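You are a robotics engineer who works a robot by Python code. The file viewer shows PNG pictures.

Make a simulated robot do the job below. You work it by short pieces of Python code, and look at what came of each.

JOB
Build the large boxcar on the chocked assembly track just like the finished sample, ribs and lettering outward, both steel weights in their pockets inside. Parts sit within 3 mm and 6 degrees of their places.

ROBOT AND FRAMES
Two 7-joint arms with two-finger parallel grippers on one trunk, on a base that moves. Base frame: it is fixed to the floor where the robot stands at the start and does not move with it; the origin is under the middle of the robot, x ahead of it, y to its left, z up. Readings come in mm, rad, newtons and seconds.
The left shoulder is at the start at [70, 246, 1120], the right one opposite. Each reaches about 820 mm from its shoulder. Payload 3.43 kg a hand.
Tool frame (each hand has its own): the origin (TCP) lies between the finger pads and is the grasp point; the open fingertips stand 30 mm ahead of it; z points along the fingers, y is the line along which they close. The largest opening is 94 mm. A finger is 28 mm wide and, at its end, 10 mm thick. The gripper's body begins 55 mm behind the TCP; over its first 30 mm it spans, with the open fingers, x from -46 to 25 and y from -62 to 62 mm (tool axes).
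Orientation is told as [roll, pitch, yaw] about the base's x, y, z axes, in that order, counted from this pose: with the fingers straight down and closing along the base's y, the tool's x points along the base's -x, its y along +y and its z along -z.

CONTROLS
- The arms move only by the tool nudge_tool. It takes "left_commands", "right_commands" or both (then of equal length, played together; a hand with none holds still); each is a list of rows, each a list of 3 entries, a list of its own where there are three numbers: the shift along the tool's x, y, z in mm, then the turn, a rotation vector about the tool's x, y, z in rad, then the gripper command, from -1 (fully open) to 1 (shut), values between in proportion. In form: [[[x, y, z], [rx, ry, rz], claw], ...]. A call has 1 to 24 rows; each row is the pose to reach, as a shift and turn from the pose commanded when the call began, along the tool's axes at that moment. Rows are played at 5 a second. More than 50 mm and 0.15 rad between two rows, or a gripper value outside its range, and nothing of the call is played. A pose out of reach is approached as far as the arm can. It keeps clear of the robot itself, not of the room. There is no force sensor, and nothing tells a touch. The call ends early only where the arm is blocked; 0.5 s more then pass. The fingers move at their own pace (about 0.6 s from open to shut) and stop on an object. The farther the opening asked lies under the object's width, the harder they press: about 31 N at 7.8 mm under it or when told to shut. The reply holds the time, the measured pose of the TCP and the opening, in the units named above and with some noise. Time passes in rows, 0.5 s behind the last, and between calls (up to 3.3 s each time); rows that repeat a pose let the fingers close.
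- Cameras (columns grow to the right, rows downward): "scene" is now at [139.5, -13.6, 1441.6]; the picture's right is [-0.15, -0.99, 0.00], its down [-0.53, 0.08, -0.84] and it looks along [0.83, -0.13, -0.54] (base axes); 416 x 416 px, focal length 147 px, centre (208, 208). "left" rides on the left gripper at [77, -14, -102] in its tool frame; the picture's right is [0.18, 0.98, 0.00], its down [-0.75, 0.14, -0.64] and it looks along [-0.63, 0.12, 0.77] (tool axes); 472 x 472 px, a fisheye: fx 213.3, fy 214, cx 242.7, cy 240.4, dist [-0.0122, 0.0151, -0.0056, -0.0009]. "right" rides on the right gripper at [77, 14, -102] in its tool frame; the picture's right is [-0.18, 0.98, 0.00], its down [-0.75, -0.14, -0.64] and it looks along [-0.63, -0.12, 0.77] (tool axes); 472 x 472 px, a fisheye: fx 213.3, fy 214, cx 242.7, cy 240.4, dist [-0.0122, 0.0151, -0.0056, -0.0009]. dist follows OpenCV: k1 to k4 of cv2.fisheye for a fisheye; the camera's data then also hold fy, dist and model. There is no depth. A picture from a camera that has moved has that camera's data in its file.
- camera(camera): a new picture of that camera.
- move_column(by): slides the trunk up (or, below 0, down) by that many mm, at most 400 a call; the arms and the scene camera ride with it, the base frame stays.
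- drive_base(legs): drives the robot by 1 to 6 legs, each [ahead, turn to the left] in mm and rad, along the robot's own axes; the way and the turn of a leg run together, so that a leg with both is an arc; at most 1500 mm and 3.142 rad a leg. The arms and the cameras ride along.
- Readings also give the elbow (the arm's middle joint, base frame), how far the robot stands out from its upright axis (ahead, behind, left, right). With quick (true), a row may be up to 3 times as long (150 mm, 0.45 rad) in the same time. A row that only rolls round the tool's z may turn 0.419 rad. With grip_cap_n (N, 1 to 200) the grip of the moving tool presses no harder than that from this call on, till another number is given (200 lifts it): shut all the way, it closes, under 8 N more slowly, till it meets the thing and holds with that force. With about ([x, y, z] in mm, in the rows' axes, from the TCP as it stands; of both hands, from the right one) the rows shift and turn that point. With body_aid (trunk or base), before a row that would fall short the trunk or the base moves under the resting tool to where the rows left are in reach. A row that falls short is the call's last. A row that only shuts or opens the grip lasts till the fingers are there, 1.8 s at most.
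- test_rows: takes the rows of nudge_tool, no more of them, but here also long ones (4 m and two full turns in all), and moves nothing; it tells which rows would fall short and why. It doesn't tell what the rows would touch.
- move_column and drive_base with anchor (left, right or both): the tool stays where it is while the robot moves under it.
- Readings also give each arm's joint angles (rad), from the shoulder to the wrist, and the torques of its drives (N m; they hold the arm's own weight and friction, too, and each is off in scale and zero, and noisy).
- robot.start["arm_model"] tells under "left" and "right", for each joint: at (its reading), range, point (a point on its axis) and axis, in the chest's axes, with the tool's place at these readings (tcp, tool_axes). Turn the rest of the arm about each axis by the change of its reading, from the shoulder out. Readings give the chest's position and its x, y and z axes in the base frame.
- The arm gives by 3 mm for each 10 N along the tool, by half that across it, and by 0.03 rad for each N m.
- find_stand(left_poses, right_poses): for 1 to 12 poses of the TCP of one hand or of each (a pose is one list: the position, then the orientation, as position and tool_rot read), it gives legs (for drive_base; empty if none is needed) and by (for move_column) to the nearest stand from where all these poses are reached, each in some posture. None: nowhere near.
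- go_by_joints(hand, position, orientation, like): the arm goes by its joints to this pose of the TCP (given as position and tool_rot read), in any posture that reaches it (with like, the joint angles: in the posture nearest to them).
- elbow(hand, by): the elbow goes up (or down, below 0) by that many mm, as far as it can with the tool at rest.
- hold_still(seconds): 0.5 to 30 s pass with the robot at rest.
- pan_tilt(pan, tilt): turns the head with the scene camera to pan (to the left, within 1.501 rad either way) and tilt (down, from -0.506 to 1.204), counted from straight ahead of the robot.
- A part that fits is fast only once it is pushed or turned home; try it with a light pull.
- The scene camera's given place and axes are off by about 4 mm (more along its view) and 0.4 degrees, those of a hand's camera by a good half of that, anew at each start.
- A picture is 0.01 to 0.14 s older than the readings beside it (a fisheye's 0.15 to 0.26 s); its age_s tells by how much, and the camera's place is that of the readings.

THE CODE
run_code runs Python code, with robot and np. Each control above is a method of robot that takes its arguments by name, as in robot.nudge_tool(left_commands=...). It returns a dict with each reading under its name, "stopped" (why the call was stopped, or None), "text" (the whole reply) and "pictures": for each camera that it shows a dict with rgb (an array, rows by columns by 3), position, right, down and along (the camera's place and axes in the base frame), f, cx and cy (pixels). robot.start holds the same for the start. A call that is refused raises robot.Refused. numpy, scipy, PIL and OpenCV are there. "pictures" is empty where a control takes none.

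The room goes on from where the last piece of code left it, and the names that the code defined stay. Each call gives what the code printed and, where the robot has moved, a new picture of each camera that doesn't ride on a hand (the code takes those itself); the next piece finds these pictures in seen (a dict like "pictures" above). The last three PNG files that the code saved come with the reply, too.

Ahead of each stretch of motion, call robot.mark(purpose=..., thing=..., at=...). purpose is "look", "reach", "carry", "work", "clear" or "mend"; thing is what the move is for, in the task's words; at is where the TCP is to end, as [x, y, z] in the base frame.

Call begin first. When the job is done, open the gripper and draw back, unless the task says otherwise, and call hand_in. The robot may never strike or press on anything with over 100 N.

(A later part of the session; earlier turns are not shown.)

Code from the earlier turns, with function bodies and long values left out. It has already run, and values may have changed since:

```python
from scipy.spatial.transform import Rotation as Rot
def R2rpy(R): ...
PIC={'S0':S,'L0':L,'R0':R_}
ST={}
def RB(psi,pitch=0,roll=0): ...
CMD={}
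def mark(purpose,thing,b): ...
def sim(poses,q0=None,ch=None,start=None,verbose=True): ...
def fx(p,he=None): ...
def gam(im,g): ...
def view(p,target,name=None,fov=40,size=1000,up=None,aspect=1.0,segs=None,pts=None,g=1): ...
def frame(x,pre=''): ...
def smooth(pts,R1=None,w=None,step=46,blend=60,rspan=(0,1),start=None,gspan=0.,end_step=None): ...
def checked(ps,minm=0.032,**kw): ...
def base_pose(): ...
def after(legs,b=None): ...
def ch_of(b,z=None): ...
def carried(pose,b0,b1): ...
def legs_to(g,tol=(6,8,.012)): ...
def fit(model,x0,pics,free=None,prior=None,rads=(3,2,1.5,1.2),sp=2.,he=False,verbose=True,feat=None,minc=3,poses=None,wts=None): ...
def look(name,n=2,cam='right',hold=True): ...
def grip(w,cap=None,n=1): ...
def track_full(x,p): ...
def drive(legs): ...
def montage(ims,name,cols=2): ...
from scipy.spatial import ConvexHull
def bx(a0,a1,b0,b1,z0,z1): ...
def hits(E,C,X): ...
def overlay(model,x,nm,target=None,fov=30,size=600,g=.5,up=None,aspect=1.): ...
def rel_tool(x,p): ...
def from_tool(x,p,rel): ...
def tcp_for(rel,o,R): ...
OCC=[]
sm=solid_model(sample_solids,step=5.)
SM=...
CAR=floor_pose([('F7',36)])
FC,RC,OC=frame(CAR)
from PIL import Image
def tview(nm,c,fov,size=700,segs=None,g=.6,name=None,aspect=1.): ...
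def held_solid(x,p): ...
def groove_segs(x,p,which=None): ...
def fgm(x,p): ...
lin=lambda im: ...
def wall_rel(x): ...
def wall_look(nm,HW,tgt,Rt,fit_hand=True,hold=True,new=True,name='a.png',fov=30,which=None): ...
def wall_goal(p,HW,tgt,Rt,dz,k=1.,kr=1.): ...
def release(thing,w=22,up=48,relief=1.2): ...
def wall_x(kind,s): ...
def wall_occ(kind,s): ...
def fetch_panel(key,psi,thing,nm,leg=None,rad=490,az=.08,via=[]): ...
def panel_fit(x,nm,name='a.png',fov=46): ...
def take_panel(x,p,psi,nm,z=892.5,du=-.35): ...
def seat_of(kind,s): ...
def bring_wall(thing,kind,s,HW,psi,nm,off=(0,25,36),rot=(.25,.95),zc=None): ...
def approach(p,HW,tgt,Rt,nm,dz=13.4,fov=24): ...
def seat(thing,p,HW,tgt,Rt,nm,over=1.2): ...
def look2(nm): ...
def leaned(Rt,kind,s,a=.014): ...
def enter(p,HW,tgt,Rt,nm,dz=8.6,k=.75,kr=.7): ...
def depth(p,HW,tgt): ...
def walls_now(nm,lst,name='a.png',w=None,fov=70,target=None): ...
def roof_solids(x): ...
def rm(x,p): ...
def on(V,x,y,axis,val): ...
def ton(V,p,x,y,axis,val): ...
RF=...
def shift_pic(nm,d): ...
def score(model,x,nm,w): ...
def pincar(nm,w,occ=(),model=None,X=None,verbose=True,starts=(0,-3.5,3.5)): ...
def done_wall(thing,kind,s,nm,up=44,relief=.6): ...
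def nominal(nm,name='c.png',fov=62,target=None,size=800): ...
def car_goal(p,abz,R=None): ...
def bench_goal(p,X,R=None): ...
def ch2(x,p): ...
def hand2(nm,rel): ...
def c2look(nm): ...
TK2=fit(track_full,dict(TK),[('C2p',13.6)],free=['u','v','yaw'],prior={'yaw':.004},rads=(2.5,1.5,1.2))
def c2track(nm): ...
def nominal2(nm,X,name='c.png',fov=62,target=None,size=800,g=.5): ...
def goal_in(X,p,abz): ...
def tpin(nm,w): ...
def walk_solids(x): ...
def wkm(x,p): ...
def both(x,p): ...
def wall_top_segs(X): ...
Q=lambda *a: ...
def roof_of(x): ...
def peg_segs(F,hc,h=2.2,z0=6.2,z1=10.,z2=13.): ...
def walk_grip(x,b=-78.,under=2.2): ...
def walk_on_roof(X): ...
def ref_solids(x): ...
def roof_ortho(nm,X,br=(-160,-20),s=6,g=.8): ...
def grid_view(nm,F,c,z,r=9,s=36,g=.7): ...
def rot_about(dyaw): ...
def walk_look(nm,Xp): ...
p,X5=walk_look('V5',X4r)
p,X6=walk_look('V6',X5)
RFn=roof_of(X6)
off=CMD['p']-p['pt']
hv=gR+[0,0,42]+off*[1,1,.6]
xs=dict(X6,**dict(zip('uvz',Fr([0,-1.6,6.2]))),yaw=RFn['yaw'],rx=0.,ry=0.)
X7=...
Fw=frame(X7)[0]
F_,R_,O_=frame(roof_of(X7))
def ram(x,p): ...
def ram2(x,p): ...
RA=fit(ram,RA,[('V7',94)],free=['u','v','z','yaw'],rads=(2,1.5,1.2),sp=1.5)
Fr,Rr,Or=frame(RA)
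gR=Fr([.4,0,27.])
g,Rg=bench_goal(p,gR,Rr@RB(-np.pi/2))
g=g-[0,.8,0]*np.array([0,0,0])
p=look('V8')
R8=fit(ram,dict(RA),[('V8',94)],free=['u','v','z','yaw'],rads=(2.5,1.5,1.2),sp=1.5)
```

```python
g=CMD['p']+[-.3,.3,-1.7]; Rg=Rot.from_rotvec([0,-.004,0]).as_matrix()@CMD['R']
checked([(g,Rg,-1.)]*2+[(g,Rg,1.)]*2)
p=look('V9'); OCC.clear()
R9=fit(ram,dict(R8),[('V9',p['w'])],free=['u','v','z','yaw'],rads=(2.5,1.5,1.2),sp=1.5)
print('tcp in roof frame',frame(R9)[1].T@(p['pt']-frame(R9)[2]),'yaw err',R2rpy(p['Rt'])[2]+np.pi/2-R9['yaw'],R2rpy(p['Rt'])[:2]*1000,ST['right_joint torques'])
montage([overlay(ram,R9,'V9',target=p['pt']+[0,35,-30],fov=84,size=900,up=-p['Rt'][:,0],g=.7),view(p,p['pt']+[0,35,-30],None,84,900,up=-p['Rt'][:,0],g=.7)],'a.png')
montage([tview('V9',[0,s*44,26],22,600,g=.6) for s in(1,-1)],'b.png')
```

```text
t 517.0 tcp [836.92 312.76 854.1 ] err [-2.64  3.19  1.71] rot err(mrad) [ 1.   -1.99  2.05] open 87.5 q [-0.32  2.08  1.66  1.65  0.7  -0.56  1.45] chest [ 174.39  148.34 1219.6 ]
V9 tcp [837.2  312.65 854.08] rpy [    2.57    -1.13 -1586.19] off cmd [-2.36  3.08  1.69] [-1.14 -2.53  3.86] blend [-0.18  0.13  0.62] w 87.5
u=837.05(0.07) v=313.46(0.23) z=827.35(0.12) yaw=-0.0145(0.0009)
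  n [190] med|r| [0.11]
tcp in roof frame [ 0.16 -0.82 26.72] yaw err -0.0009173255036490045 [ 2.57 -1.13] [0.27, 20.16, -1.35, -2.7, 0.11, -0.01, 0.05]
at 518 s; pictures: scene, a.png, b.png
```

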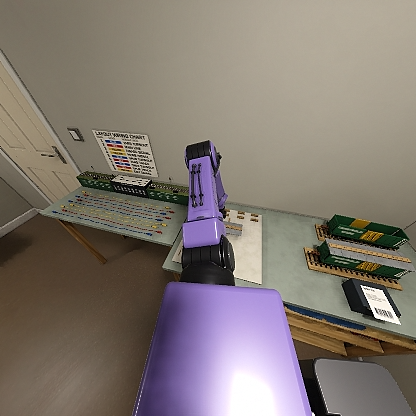

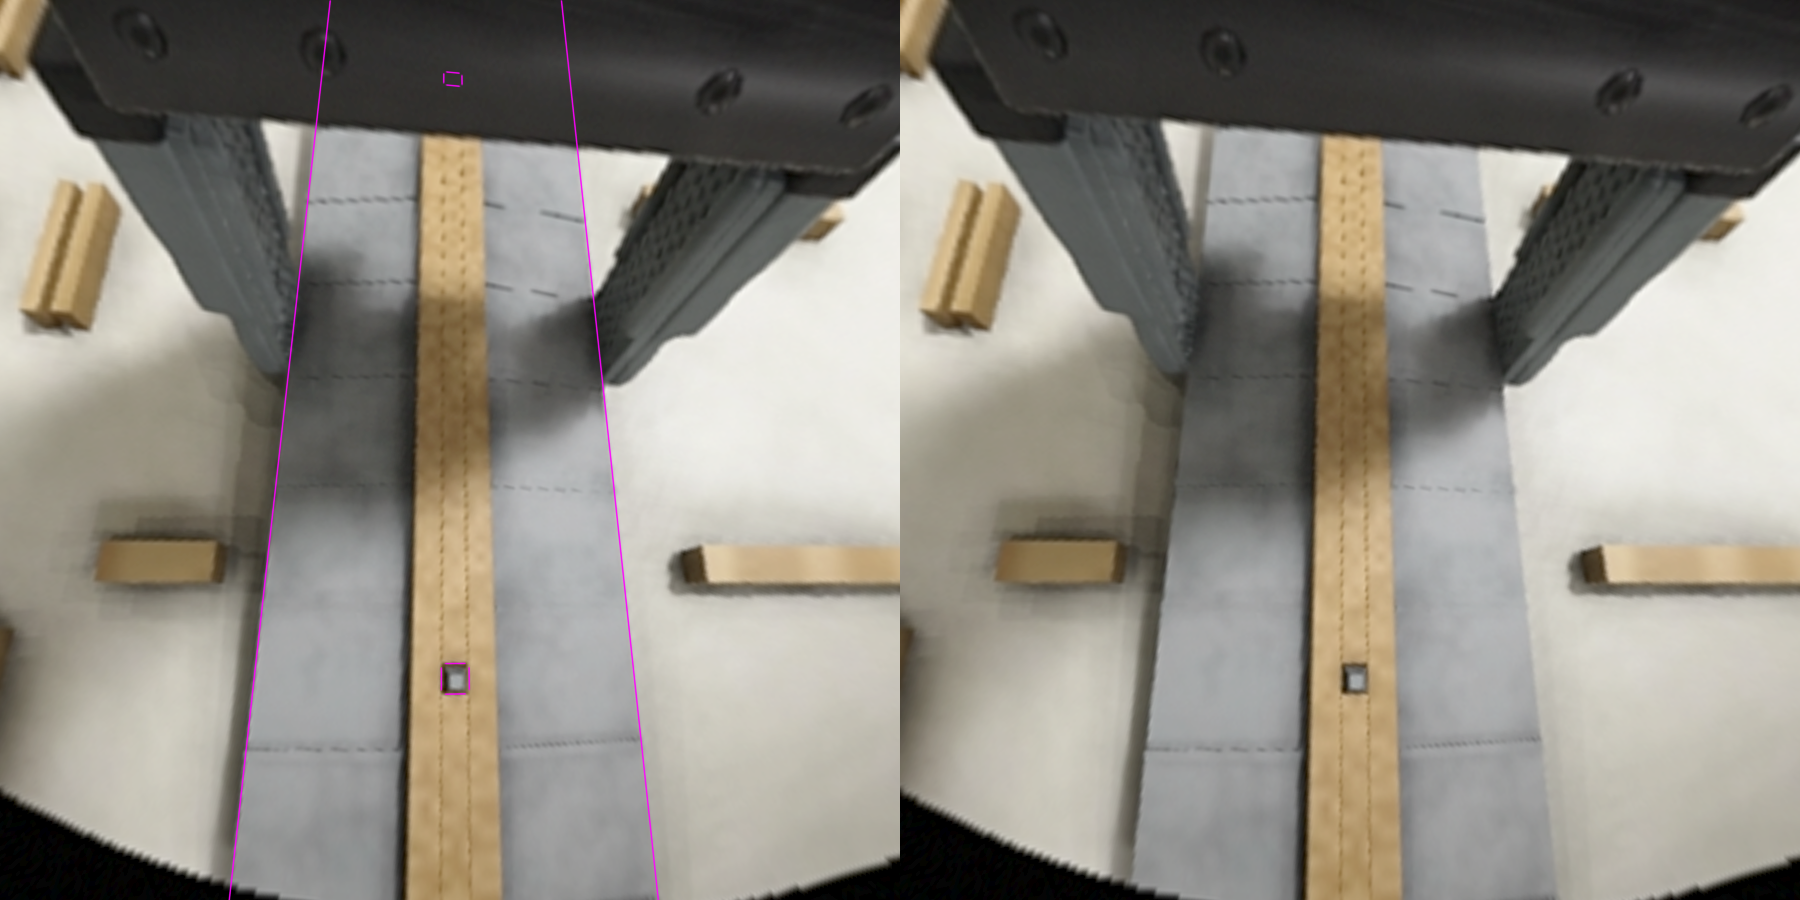

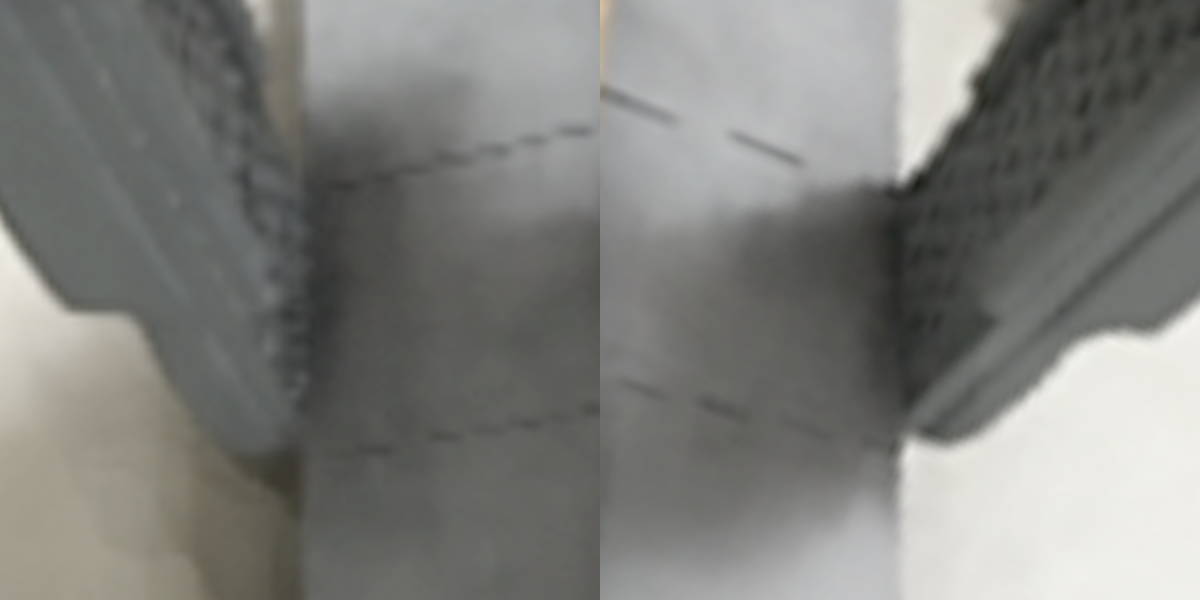

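```python
relR=rel_tool(R9,p)
pg,Rt=tcp_for(relR,FC([0,0,78.3]),RC); print(pg,R2rpy(Rt))
mark('carry','roof',pg)
checked(smooth([CMD['p']+[0,0,14]],step=7))
p=look('V10'); OCC.clear()
def held_roof(nm,rel,free=('u','v','z','yaw','rx')):
    p=fx(nm); x=fit(ram,from_tool(R9,p,rel),[(nm,p['w'])],free=list(free),rads=(2,1.5,1.2),sp=1.5); r=rel_tool(x,p)
    print('roof in tool',r[0],'change',r[0]-rel[0],Rot.from_matrix(rel[1].T@r[1]).as_rotvec()*1000); return x,r
held_roof('V9',relR); x,r=held_roof('V10',relR)
a,b=PIC['V9']['rgb'].astype(float),PIC['V10']['rgb'].astype(float)
montage([tview('V9',[25,0,26],80,800),tview('V10',[25,0,26],80,800)],'a.png')
```

```text
[ 935.45 -473.51  956.69] [ 0.   -0.   -1.66]
t 518.4 tcp [836.91 312.25 866.5 ] err [-2.65  2.68  0.11] rot err(mrad) [ 1.   -1.99  2.05] open 87.5 q [-0.34  2.12  1.65  1.67  0.74 -0.59  1.43] chest [ 175.34  148.1  1220.1 ]
V10 tcp [837.15 311.91 867.69] rpy [    0.76     0.13 -1586.18] off cmd [-2.42  2.34  1.3 ] [ 0.15 -0.74  3.87] blend [-0.04  0.37 -0.49] w 87.5
u=837.04(0.07) v=313.48(0.23) z=827.25(0.19) yaw=-0.0147(0.0009) rx=0.0017(0.0026)
  n [189] med|r| [0.1]
roof in tool [ 0.86 -0.24 26.83] change [ 0.01 -0.01  0.1 ] [ 1.73 -0.   -0.24]
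u=836.92(0.07) v=312.77(0.23) z=840.81(0.20) yaw=-0.0149(0.0009) rx=0.0029(0.0026)
  n [189] med|r| [0.1]
roof in tool [ 0.85 -0.26 26.88] change [ 0.01 -0.03  0.16] [ 1.62 -0.   -0.43]
at 519 s; pictures: scene, a.png
```

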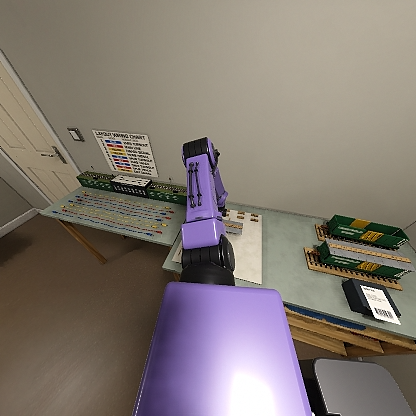

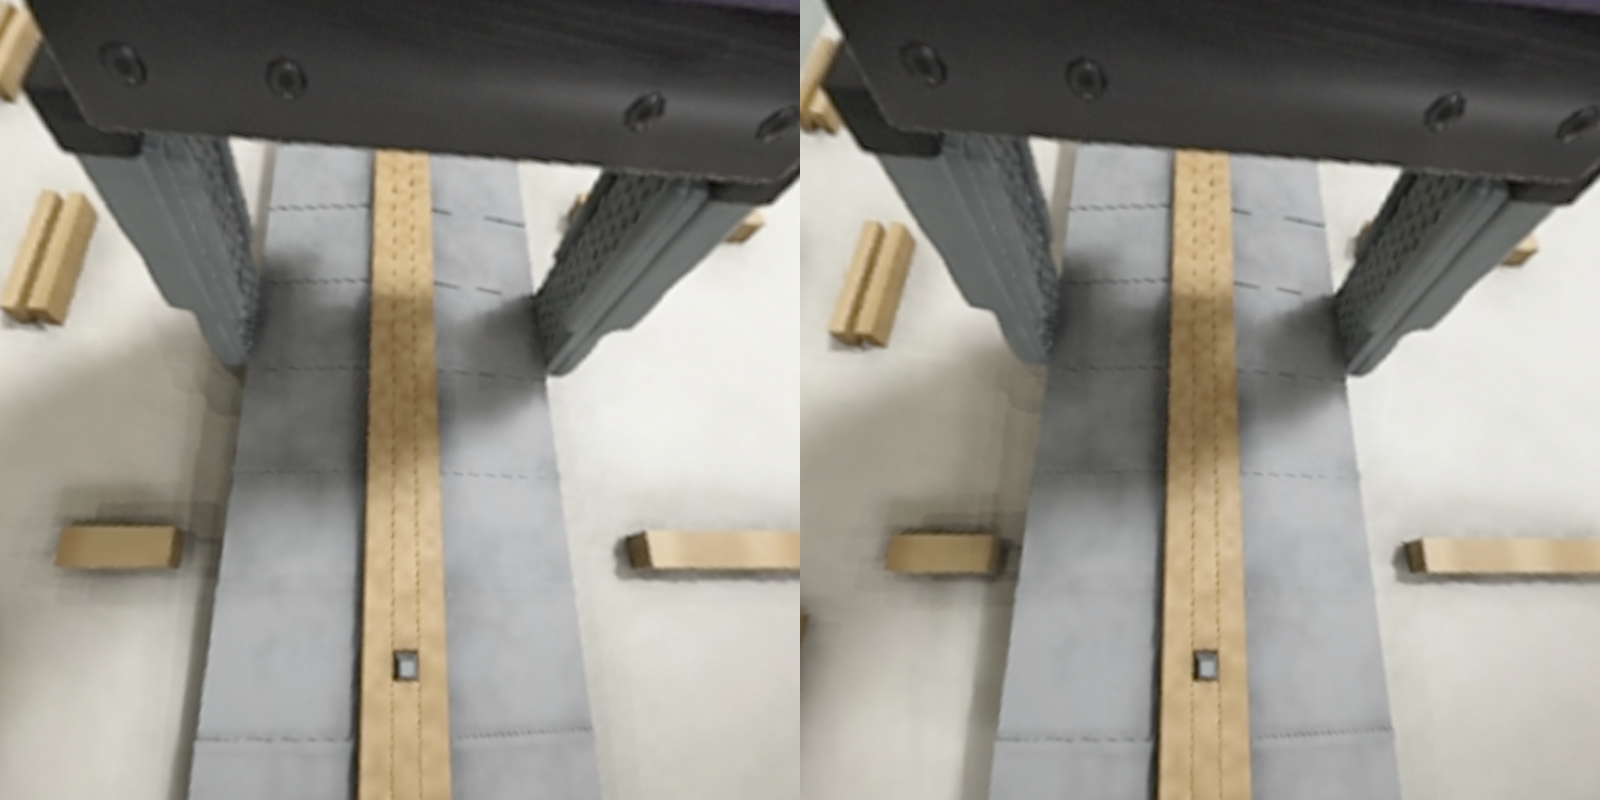

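```python
relR=r
pg,Rt=tcp_for(relR,FC([0,0,78.3]),RC)
H2=(216,-325,1.566); hv=pg+RC@np.array([-66,0,43.])
c=carried((hv,Rt,0),H2,base_pose()); print(c[0],R2rpy(c[1]))
ps=smooth([CMD['p']+[0,0,50],c[0]],c[1],step=30,blend=45,rspan=(.15,1),end_step=14)
o=sim(ps); legs=legs_to(np.array(H2)); print(legs)
for f in (.25,.5,.75,1):
    b1=after([[legs[0][0]*f,legs[0][1]*f]]); print(carried(ps[-1],base_pose(),b1)[0])
o2=sim(smooth([pg+[0,0,20],pg],start=(hv,Rt,1.)),q0=o[-1,:7],ch=ch_of(H2),start=(hv,Rt,1.))
```

```text
[844.3  127.58 999.85] [ 0.   -0.   -1.48]
sim end q [ 0.01  2.33  0.96  1.69  0.84 -0.95  1.04] elbow [ 632.79  282.33 1400.54] min elbow z 1355 max err 0.0 min margin 0.24
[[np.float64(-475.58418191288683), np.float64(-0.1843262574743777)]]
[861.09 -20.65 999.85]
[ 871.04 -169.5   999.85]
[ 874.12 -318.65  999.85]
[ 870.33 -467.78  999.85]
sim end q [ 0.13  2.08  0.88  1.35  0.89 -1.04  1.17] elbow [ 726.2  -292.53 1338.07] min elbow z 1338 max err 0.0 min margin 0.36
at 519 s; pictures: none, as the robot has not moved
```

```python
checked(ps)
drive(legs_to(np.array(H2)))
p=look('V11'); OCC.clear(); x,r=held_roof('V11',relR)
def roof_occ(p): return [frame(from_tool(R9,p,relR))[0](bx(-45.5,45.5,-154,154,-7,8))]
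Image.fromarray(gam(PIC['V11']['rgb'],.7)).resize((944,944),Image.LANCZOS).save('b.png')
p['name']='V11'
sg=wall_top_segs(CAR)+[s[:2]+((0,255,255),) for s in sm(SM,dict(p,x0=dict(SM)))]
view(p,p['pt']+[0,40,-70],'a.png',104,1200,up=-p['Rt'][:,0],g=.6,segs=sg,aspect=.75); print(RC.T@(p['pt']-OC))
```

```text
t 521.2 tcp [843.59 126.55 998.3 ] err [-0.71 -1.03 -1.55] rot err(mrad) [-7.75  4.87  4.81] open 87.5 q [ 0.02  2.34  0.96  1.7   0.81 -0.94  1.05] chest [ 175.68  148.46 1219.7 ]
base [218.14, -327.903, 1.566] planned [216.808, -324.875, 1.565] legs [[-475.792, -0.184]] tcp [ 870.84 -469.68  999.1 ]
V11 tcp [ 870.59 -471.64  999.66] rpy [   -1.64    -7.82 -1658.25] off cmd [-0.51 -1.55 -0.05] [-3.64  4.76  4.59] blend [-0.88  0.24 -0.36] w 87.5
u=870.36(0.07) v=-470.89(0.24) z=973.10(0.20) yaw=-0.0869(0.0009) rx=-0.0052(0.0027)
  n [185] med|r| [0.13]
roof in tool [ 0.93 -0.25 26.56] change [ 0.08  0.01 -0.32] [-0.17 -0.    0.11]
[-64.6   -4.86 148.  ]
at 525 s; pictures: scene, b.png, a.png
```

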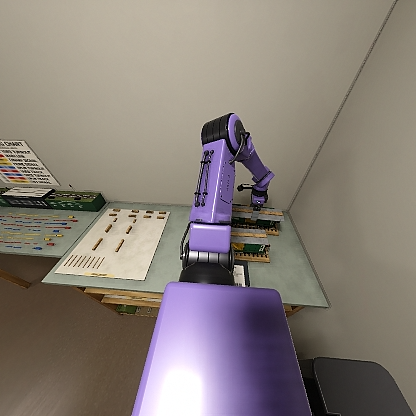

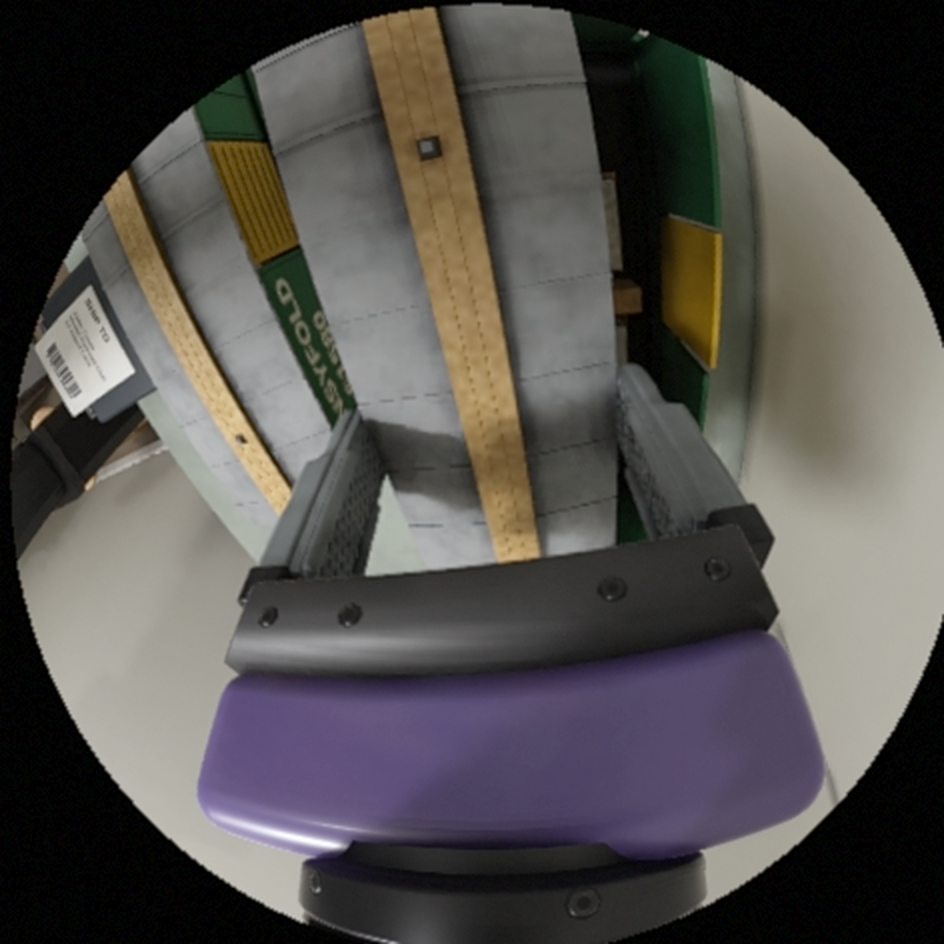

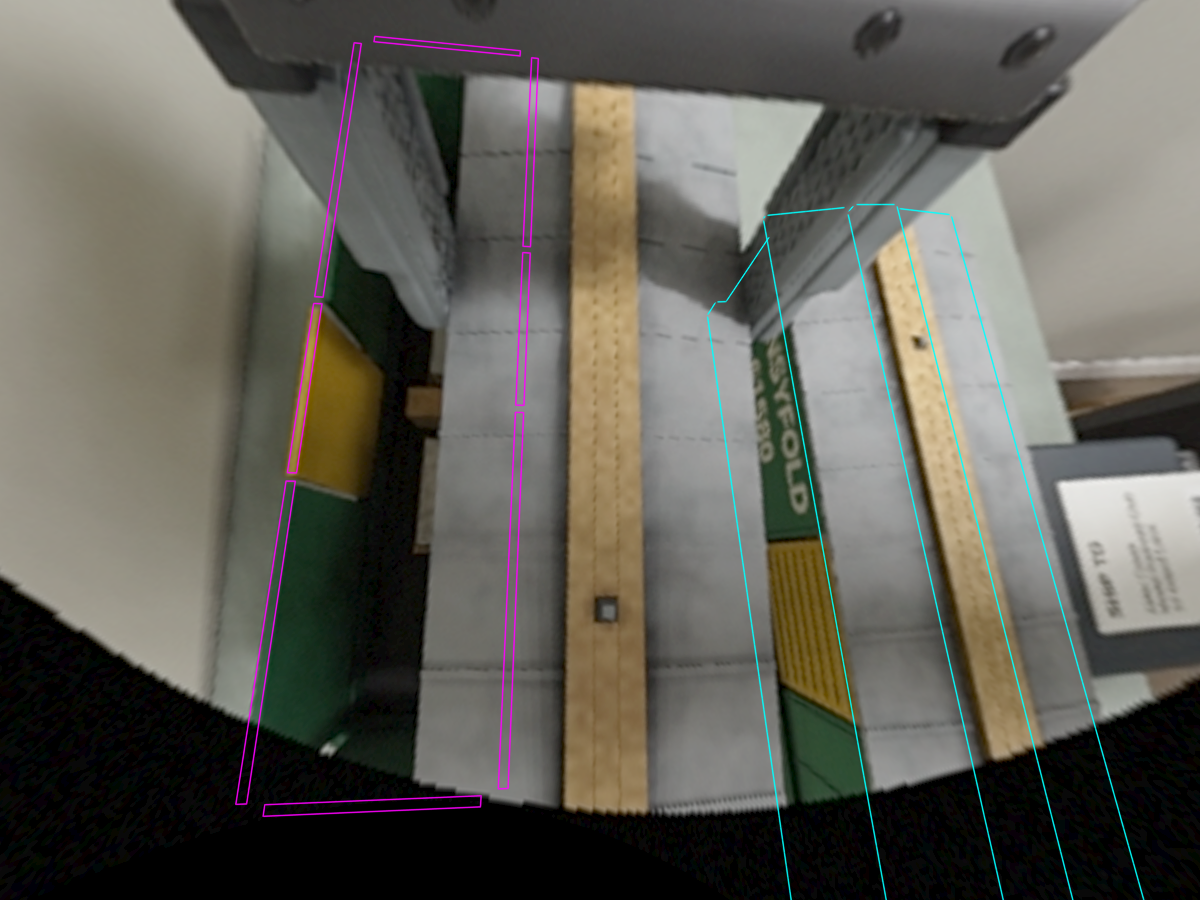

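```python
for nm in PIC:
    p=fx(nm)
    if 'pt' in p and p.get('model')=='fisheye':
        t=RC.T@(p['pt']-OC); ps_=R2rpy(p['Rt'])[2]
        if abs(t[0])<70 and -60<t[1]<110 and abs(ps_+1.66)<.15: print(nm,t,round(ps_,3),p.get('w'))
```

```text
N1p [ 44.15 -53.31 126.99] -1.665 1.6
D1p [-30.91  12.34 124.48] -1.663 2.1
D1q [-37.22 -13.48 101.84] -1.653 2.1
D1r [-36.37 -15.2   98.49] -1.654 2.1
D1s [-36.76 -14.56  96.65] -1.654 2.1
D1t [-36.86 -14.6   91.94] -1.655 2.1
D1u [-36.83 -14.68  87.95] -1.656 2.1
D1v [-36.6  -14.78  87.76] -1.656 2.1
D2p [ 44.56  42.03 131.69] -1.661 1.5
D2q [ 38.19  13.54 104.95] -1.661 1.5
D2r [38.05 13.48 98.77] -1.662 1.5
D2s [37.83 13.36 90.4 ] -1.654 1.5
D2d [ 37.98  14.81 134.94] -1.655 21.9
N2q [-37.7   84.75 103.99] -1.658 1.7
N2r [-37.24  82.74 100.5 ] -1.657 1.7
N2s [-36.8   83.07  97.16] -1.658 1.7
N2t [-36.75  83.05  89.53] -1.655 1.7
N2d [-35.02  83.49 132.45] -1.656 21.9
L2q [ 38.7   97.13 103.64] -1.658 2.0
L2r [40.82 95.93 98.38] -1.66 2.0
L2s [40.39 95.83 95.85] -1.66 2.0
L2t [39.92 96.56 89.08] -1.658 2.0
L2d [ 40.31  95.93 131.29] -1.656 21.9
N2n [-16.83  86.27  96.24] -1.666 21.9
N2o [ -7.35 100.16 134.76] -1.666 21.9
T7 [-38.86  83.11  97.98] -1.653 26.3
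T8 [-36.19  83.12  98.5 ] -1.647 3.6
T9 [-25.84  82.79 145.09] -1.649 25.8
V11 [-64.6   -4.86 148.  ] -1.658 87.5
at 525 s; pictures: none, as the robot has not moved
```

```python
refs=['D1p','D1q','D1s','D1v','D2p','D2q','D2s','D2d','L2d','N2o','T9','N1p']
OCC.clear()
SM2=dict(SM,u=SM['u']-2.5)
SM2=fit(sm,SM2,[(n,max(PIC[n]['w'],4)) for n in refs],free=['u','v','z','yaw'],rads=(4,3,2,1.5),sp=4.,poses=(.5,.002))
SM2=fit(sm,SM2,[(n,max(PIC[n]['w'],4)) for n in refs],free=['u','v','z','yaw','rW','rz','r2','kw'],prior={'rz':1,'r2':1,'rW':1,'kw':.5},rads=(2,1.5,1.2),sp=4.,poses=(.5,.002))
ims=[overlay(sm,SM2,n,target=[770,-420,900],fov=70,size=600,up=[0,-1,0],g=.6) for n in ('D1q','D2q','D2d','L2d','T9','V11')]
montage(ims,'a.png',cols=3)
```

```text
u=748.11(0.21) v=-371.19(0.28) z=855.45(0.20) yaw=-0.0099(0.0011)
  n [197, 160, 151, 142, 182, 150, 135, 189, 192, 200, 213, 132] med|r| [0.18, 0.22, 0.23, 0.25, 0.19, 0.22, 0.25, 0.18, 0.18, 0.21, 0.19, 0.22]
[[-0.21 -0.17  0.06 -0.48  0.65  0.36]
 [-0.11 -0.04  0.22 -0.84  1.4  -0.32]
 [-0.11 -0.03  0.09 -0.48  0.98 -0.2 ]
 [-0.   -0.06  0.03 -0.15  1.15  0.46]
 [ 0.04 -0.2   0.28 -0.6   1.28  1.22]
 [ 0.09  0.01  0.2  -0.56  0.63 -0.26]
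 [ 0.05  0.04  0.18 -0.45  0.28 -0.4 ]
 [-0.03 -0.03  0.15  0.17  0.81  0.3 ]
 [ 0.2  -0.02 -0.26 -0.51 -1.09 -0.18]
 [ 0.38  0.25 -0.41  1.69 -1.49 -0.11]
 [-0.18 -0.08 -0.64  0.64 -1.27  0.73]
 [-0.11  0.33  0.09  1.18  0.44 -1.06]]
u=748.11(0.51) v=-371.16(0.38) z=855.32(0.62) yaw=-0.0099(0.0011) rW=42.84(0.13) rz=77.93(0.30) r2=6.00(0.07) kw=9.50(0.08)
  n [191, 160, 151, 140, 179, 144, 129, 185, 189, 203, 207, 126] med|r| [0.16, 0.09, 0.08, 0.09, 0.13, 0.12, 0.13, 0.1, 0.1, 0.13, 0.18, 0.09]
[[-0.34 -0.19  0.07 -0.38  0.16  0.59]
 [-0.14 -0.05  0.22 -0.97  1.18 -0.41]
 [-0.13 -0.03  0.14 -0.54  0.68 -0.26]
 [-0.02 -0.03  0.1  -0.47  0.86  0.14]
 [ 0.06 -0.18  0.28 -0.59  1.19  1.15]
 [ 0.17  0.02  0.13 -0.55  0.74 -0.27]
 [ 0.19  0.05  0.09 -0.48  0.56 -0.36]
 [-0.01 -0.02  0.15  0.18  0.71  0.31]
 [ 0.25 -0.02 -0.23 -0.4  -1.17 -0.07]
 [ 0.27  0.19 -0.37  1.89 -1.73  0.42]
 [-0.24 -0.08 -0.64  0.23 -1.64  0.39]
 [-0.07  0.34  0.07  0.87  0.38 -1.31]]
at 525 s; pictures: a.png
```

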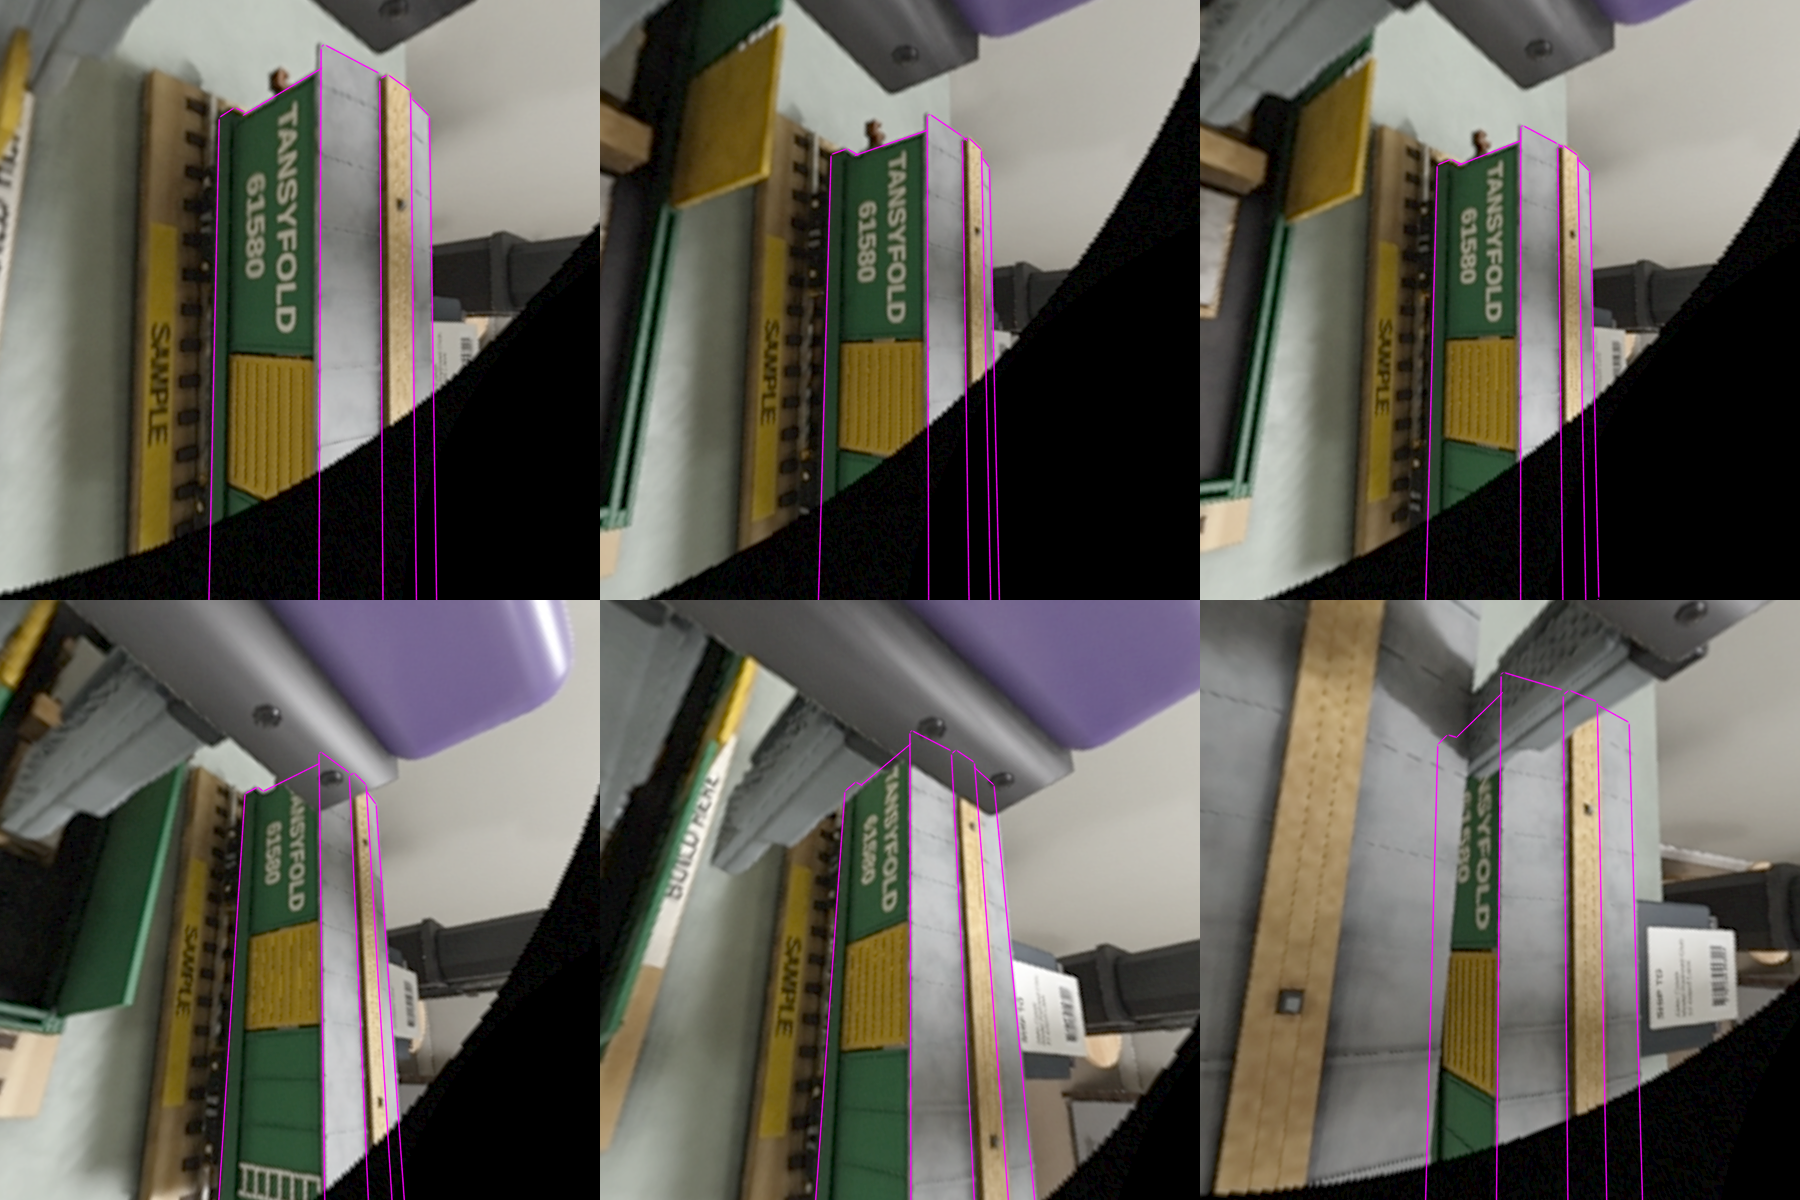

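```python
TS=dict(TK2,u=SM2['u'],v=SM2['v'],yaw=SM2['yaw']+np.pi,z=812.3)
ims=[]
for n,t in (('D1q',[800,-430,815]),('D2q',[800,-430,815]),('T9',[800,-330,815]),('T1',[760,-540,830]),('T2',[760,-540,830]),('T3',[760,-540,830])):
    p=fx(n); p['name']=n
    sg=[s[:2] for s in sm(SM2,dict(p,x0=dict(SM2)))]+[s[:2]+((0,255,255),) for s in track_full(TS,dict(p,x0=dict(TS)))]
    ims.append(view(p,t,None,44,600,up=[0,-1,0],g=.55,segs=sg))
montage(ims,'a.png',cols=3)
```

```text
at 525 s; pictures: a.png
```

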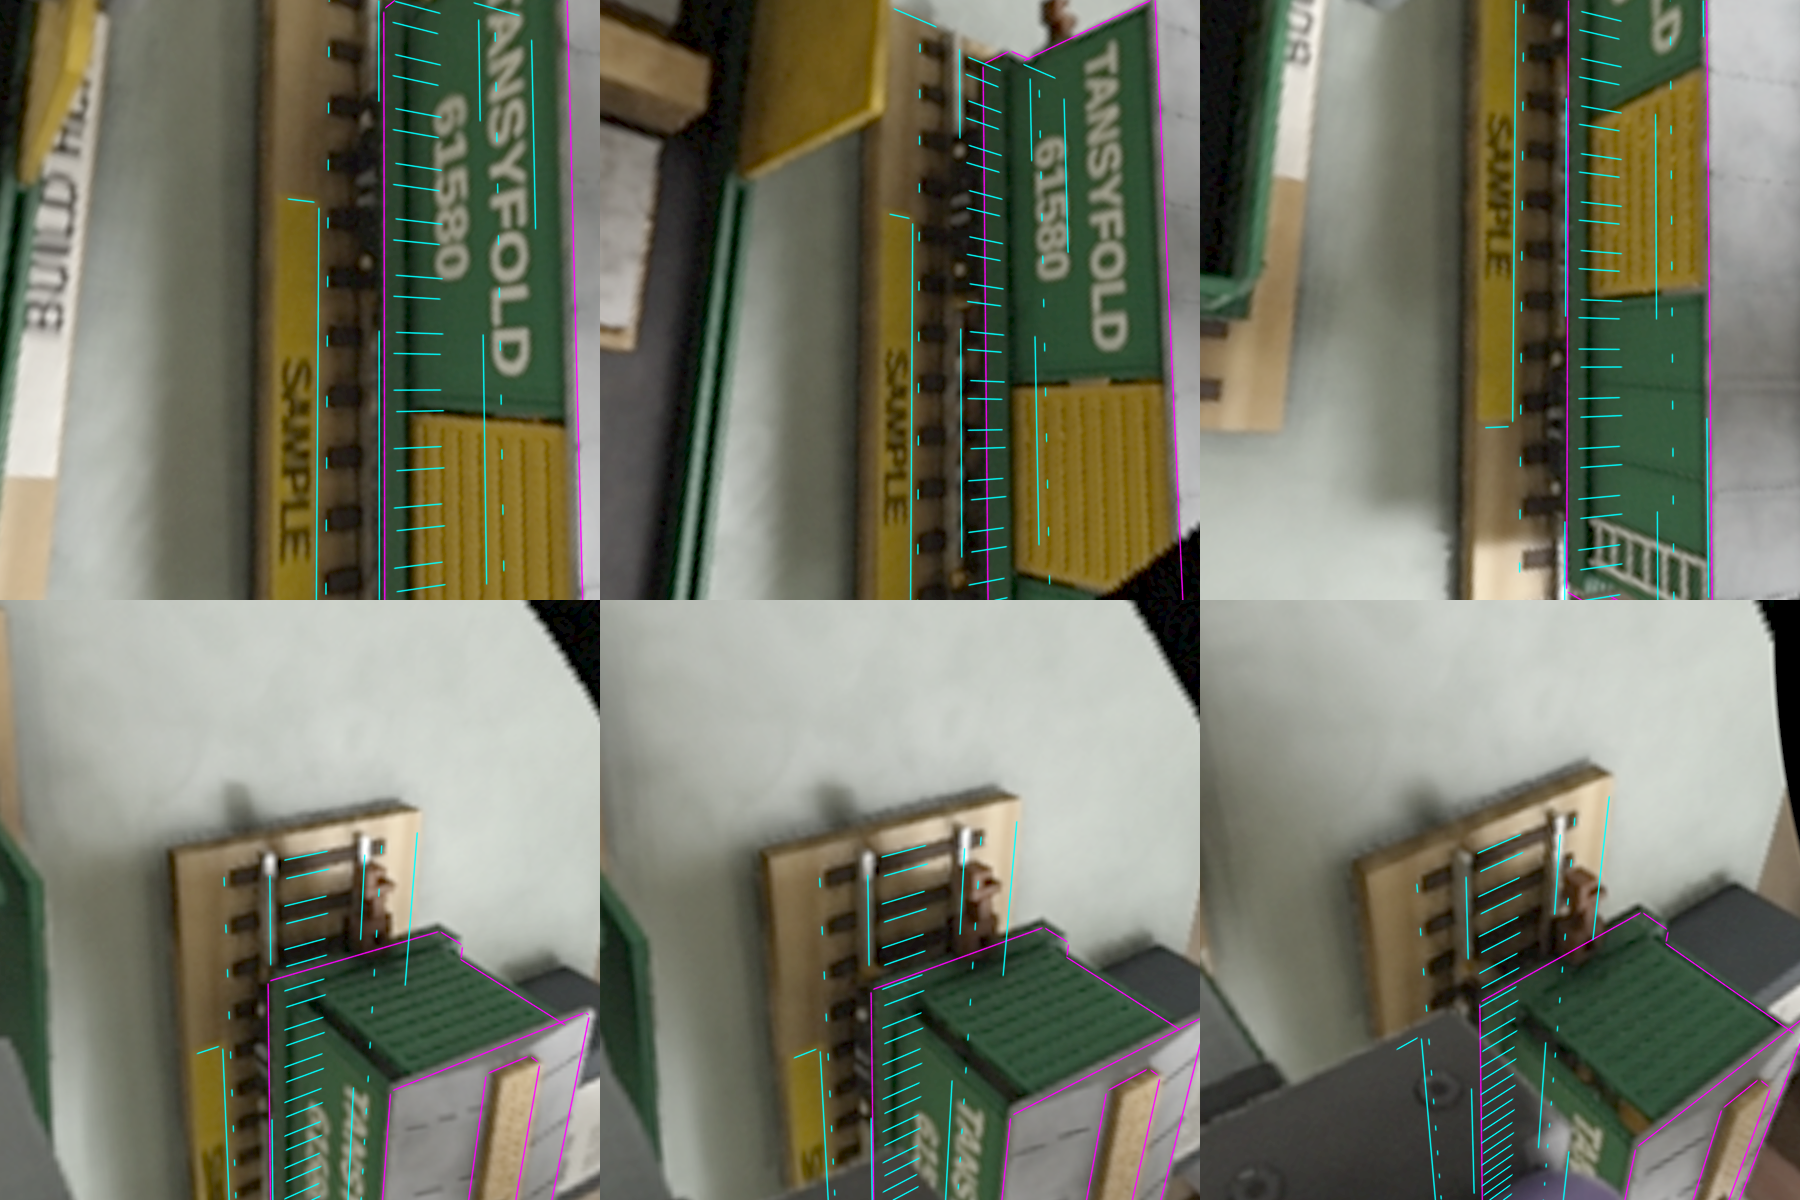

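```python
def s_joint(x,p):
    def parts(x):
        return dict(SM2,u=x['u']+x['du'],v=x['v']+x['dv'],z=x['z']+x['h'],yaw=x['yaw'],rz=x['rz'],rW=x['rW'],r2=x['r2']),dict(TK2,u=x['u'],v=x['v'],z=x['z'],yaw=x['yaw']+np.pi)
    x0=p.get('x0',x)
    if s_joint.c.get('id') is not x0: s_joint.c={'id':x0,'p':parts(x0)}
    a0,b0=s_joint.c['p']; a,b=parts(x)
    sg=sm(a,dict(p,x0=a0)); tg=track_full(b,dict(p,x0=b0))
    key=('vis',p.get('name'))
    if key not in s_joint.c:
        t0=track_full(b0,dict(p,x0=b0)); M=np.array([(s[0]+s[1])/2 for s in t0]); ok=np.ones(len(M),bool); F=frame(a0)[0]
        for V in (F(bx(-46,46,-155,155,-3,90)),F(bx(-36,36,-132,-58,-36,0)),F(bx(-36,36,58,132,-36,0)),F(bx(-10,10,-192,192,-1,14)),FC(bx(-46,46,-155,155,-3,80))):
            for E in (0,1):
                M_=np.array([s[E] for s in t0]); tn,tf=hits(ConvexHull(V).equations,p['position'],M_); ok&=~(tn<.995)
        s_joint.c[key]=ok
    return sg+[s[:2]+(None,) for s,k in zip(tg,s_joint.c[key]) if k]
s_joint.c={}
XS=dict(u=747.,v=-371.2,z=812.3,yaw=-.0099,du=1.,dv=0.,h=43.,rz=77.9,rW=42.84,r2=6.)
pcs=[(n,max(PIC[n]['w'],4)) for n in ['D1q','D1p','D2q','D2d','L2d','N2o','T9','T7','T1','T2','T3','T5','T6','N2d']]
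OCC.clear()
XS=fit(s_joint,XS,pcs,free=['u','v','z','yaw','du','dv','h','rz','rW','r2'],rads=(2.5,1.5,1.2),sp=4.,poses=(.6,.002))
ims=[overlay(s_joint,XS,n,target=t,fov=50,size=600,up=[0,-1,0],g=.55) for n,t in (('D1q',[790,-430,835]),('D2q',[790,-430,835]),('T6',[780,-350,850]),('T1',[760,-520,850]),('T5',[780,-430,850]),('T9',[780,-330,850]))]
montage(ims,'a.png',cols=3)
```

```text
u=747.11(0.32) v=-372.89(0.30) z=812.42(0.45) yaw=-0.0121(0.0009) du=-0.40(0.21) dv=0.12(0.23) h=41.26(0.32) rz=78.82(0.21) rW=43.21(0.10) r2=6.08(0.08)
  n [220, 258, 213, 274, 273, 266, 267, 194, 142, 117, 61, 60, 123, 254] med|r| [0.11, 0.14, 0.17, 0.12, 0.16, 0.13, 0.16, 0.13, 0.26, 0.17, 0.23, 0.21, 0.22, 0.15]
[[-0.31 -0.23  0.24 -1.64  1.82 -0.9 ]
 [-0.44 -0.13  0.24 -0.55  0.57 -0.54]
 [ 0.25 -0.11  0.08 -1.02  1.11  0.08]
 [ 0.21 -0.    0.39 -0.11  0.89  0.06]
 [ 0.56  0.17 -0.13 -0.57 -1.09 -0.78]
 [ 0.44  0.44 -0.32  1.62 -1.07 -0.4 ]
 [-0.28  0.   -0.59 -0.2  -0.8  -0.32]
 [-0.11  0.09 -0.04  1.23  0.64  1.39]
 [ 0.24  0.06 -0.07 -0.81 -0.38 -0.13]
 [ 0.26 -0.02 -0.12 -0.67 -0.52 -0.63]
 [ 0.09 -0.25 -0.07 -0.33 -0.51  0.4 ]
 [-0.26 -0.18  0.07 -0.27  0.99  0.87]
 [-0.67 -0.05  0.28  0.03  1.05  1.01]
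 [ 0.02  0.22  0.04 -0.45 -1.14 -1.49]]
at 525 s; pictures: a.png
```

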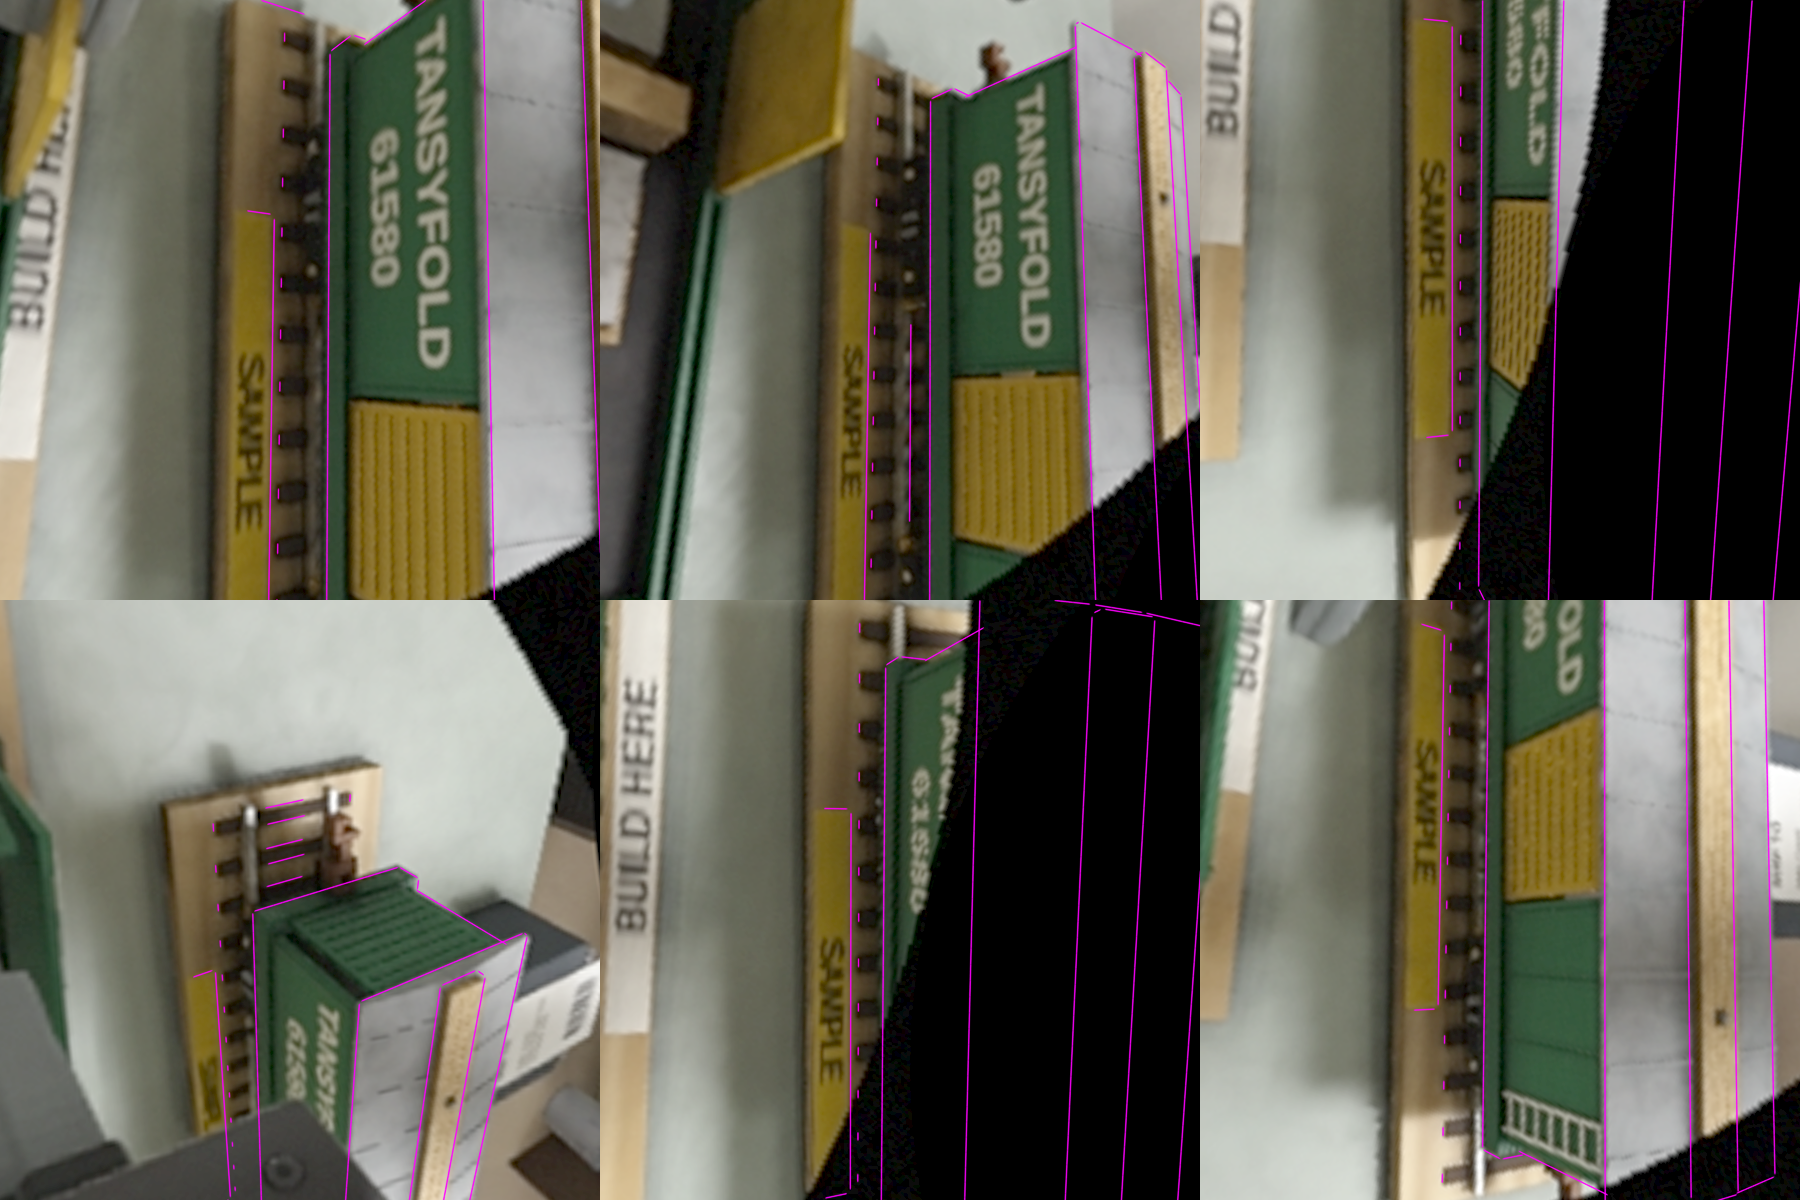

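```python
def s2_solids(x):
    F=frame(dict(u=x['u']+x['du'],v=x['v']+x['dv'],z=x['z'],yaw=x['yaw']))[0]; z0=x['hr']; rw=43.7; aa=np.linspace(-1,1,9)
    return F,z0,rw
def s_joint2(x,p):
    x0=p.get('x0',x); F,z0,rw=s2_solids(x); C=frame(dict(u=x0['u'],v=x0['v'],z=x0['z'],yaw=x0['yaw'])); c=C[1].T@(p['position']-C[2]); sg=[]
    k=z0+6.2
    sg+=[(F([-9,-148,k+3]),F([-9,148,k+3]),None),(F([9,-148,k]),F([9,148,k]),None),(F([rw,-150,z0+.6]),F([rw,150,z0+.6]),None)]
    if (c[2]-z0)/(c[0]+rw)>.35: sg+=[(F([-rw,-150,z0+1.25]),F([-rw,150,z0+1.25]),None)]
    sg+=[(F([42.6,-148,x['h']]),F([42.6,148,x['h']]),None),(F([x['ad'],-16,x['hs']]),F([x['ad'],42,x['hs']]),None)]
    full=s_joint(dict(x,h=41.,rz=78.8,rW=43.2,r2=6.),dict(p,x0=XS)); n=len(sm(s_joint.c['p'][0],dict(p,x0=s_joint.c['p'][0])))
    return sg+full[n:]
XS2=dict(XS,hr=120.,h=41.,hs=55.5,ad=40.)
XS2=fit(s_joint2,XS2,pcs+[('V11',87)]*0,free=['u','v','z','yaw','du','hr','h','hs'],rads=(2.,1.5,1.2),sp=4.,poses=(.6,.002))
ims=[overlay(s_joint2,XS2,n,target=t,fov=44,size=600,up=[0,-1,0],g=.55) for n,t in (('D1q',[780,-400,875]),('D2q',[780,-400,875]),('T6',[780,-350,870]),('T1',[760,-500,880]),('L2d',[780,-380,875]),('T9',[780,-350,875]))]
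montage(ims,'a.png',cols=3)
```

```text
u=747.37(0.29) v=-373.12(0.31) z=812.75(0.44) yaw=-0.0121(0.0009) du=0.45(0.25) hr=120.59(0.34) h=42.45(0.38) hs=55.44(0.41)
  n [241, 297, 249, 311, 324, 315, 306, 234, 97, 87, 41, 59, 148, 306] med|r| [0.17, 0.28, 0.16, 0.17, 0.22, 0.21, 0.27, 0.21, 0.2, 0.16, 0.13, 0.31, 0.18, 0.28]
[[-0.3  -0.13  0.26 -1.68  1.41 -1.39]
 [-0.46  0.1   0.22 -0.52  0.09 -1.52]
 [ 0.13 -0.    0.35 -1.1   0.67 -0.4 ]
 [-0.03  0.09  0.51 -0.05  0.31 -0.4 ]
 [ 0.39  0.01  0.03 -0.89 -1.4  -0.28]
 [ 0.31  0.28 -0.33  0.8  -1.51 -0.27]
 [-0.16  0.13 -0.33  0.55 -1.06 -0.33]
 [-0.11  0.04  0.07  0.85  0.17  1.25]
 [ 0.12 -0.09 -0.33 -0.65 -0.92  0.23]
 [ 0.24 -0.03 -0.26 -0.54 -0.82 -0.54]
 [ 0.13 -0.08 -0.17 -0.46 -0.51 -0.16]
 [-0.09 -0.2   0.01 -0.41  0.66  0.93]
 [-0.13 -0.23  0.04  0.04  1.46  3.08]
 [-0.03  0.1  -0.08 -1.38 -1.44 -1.79]]
at 525 s; pictures: a.png
```

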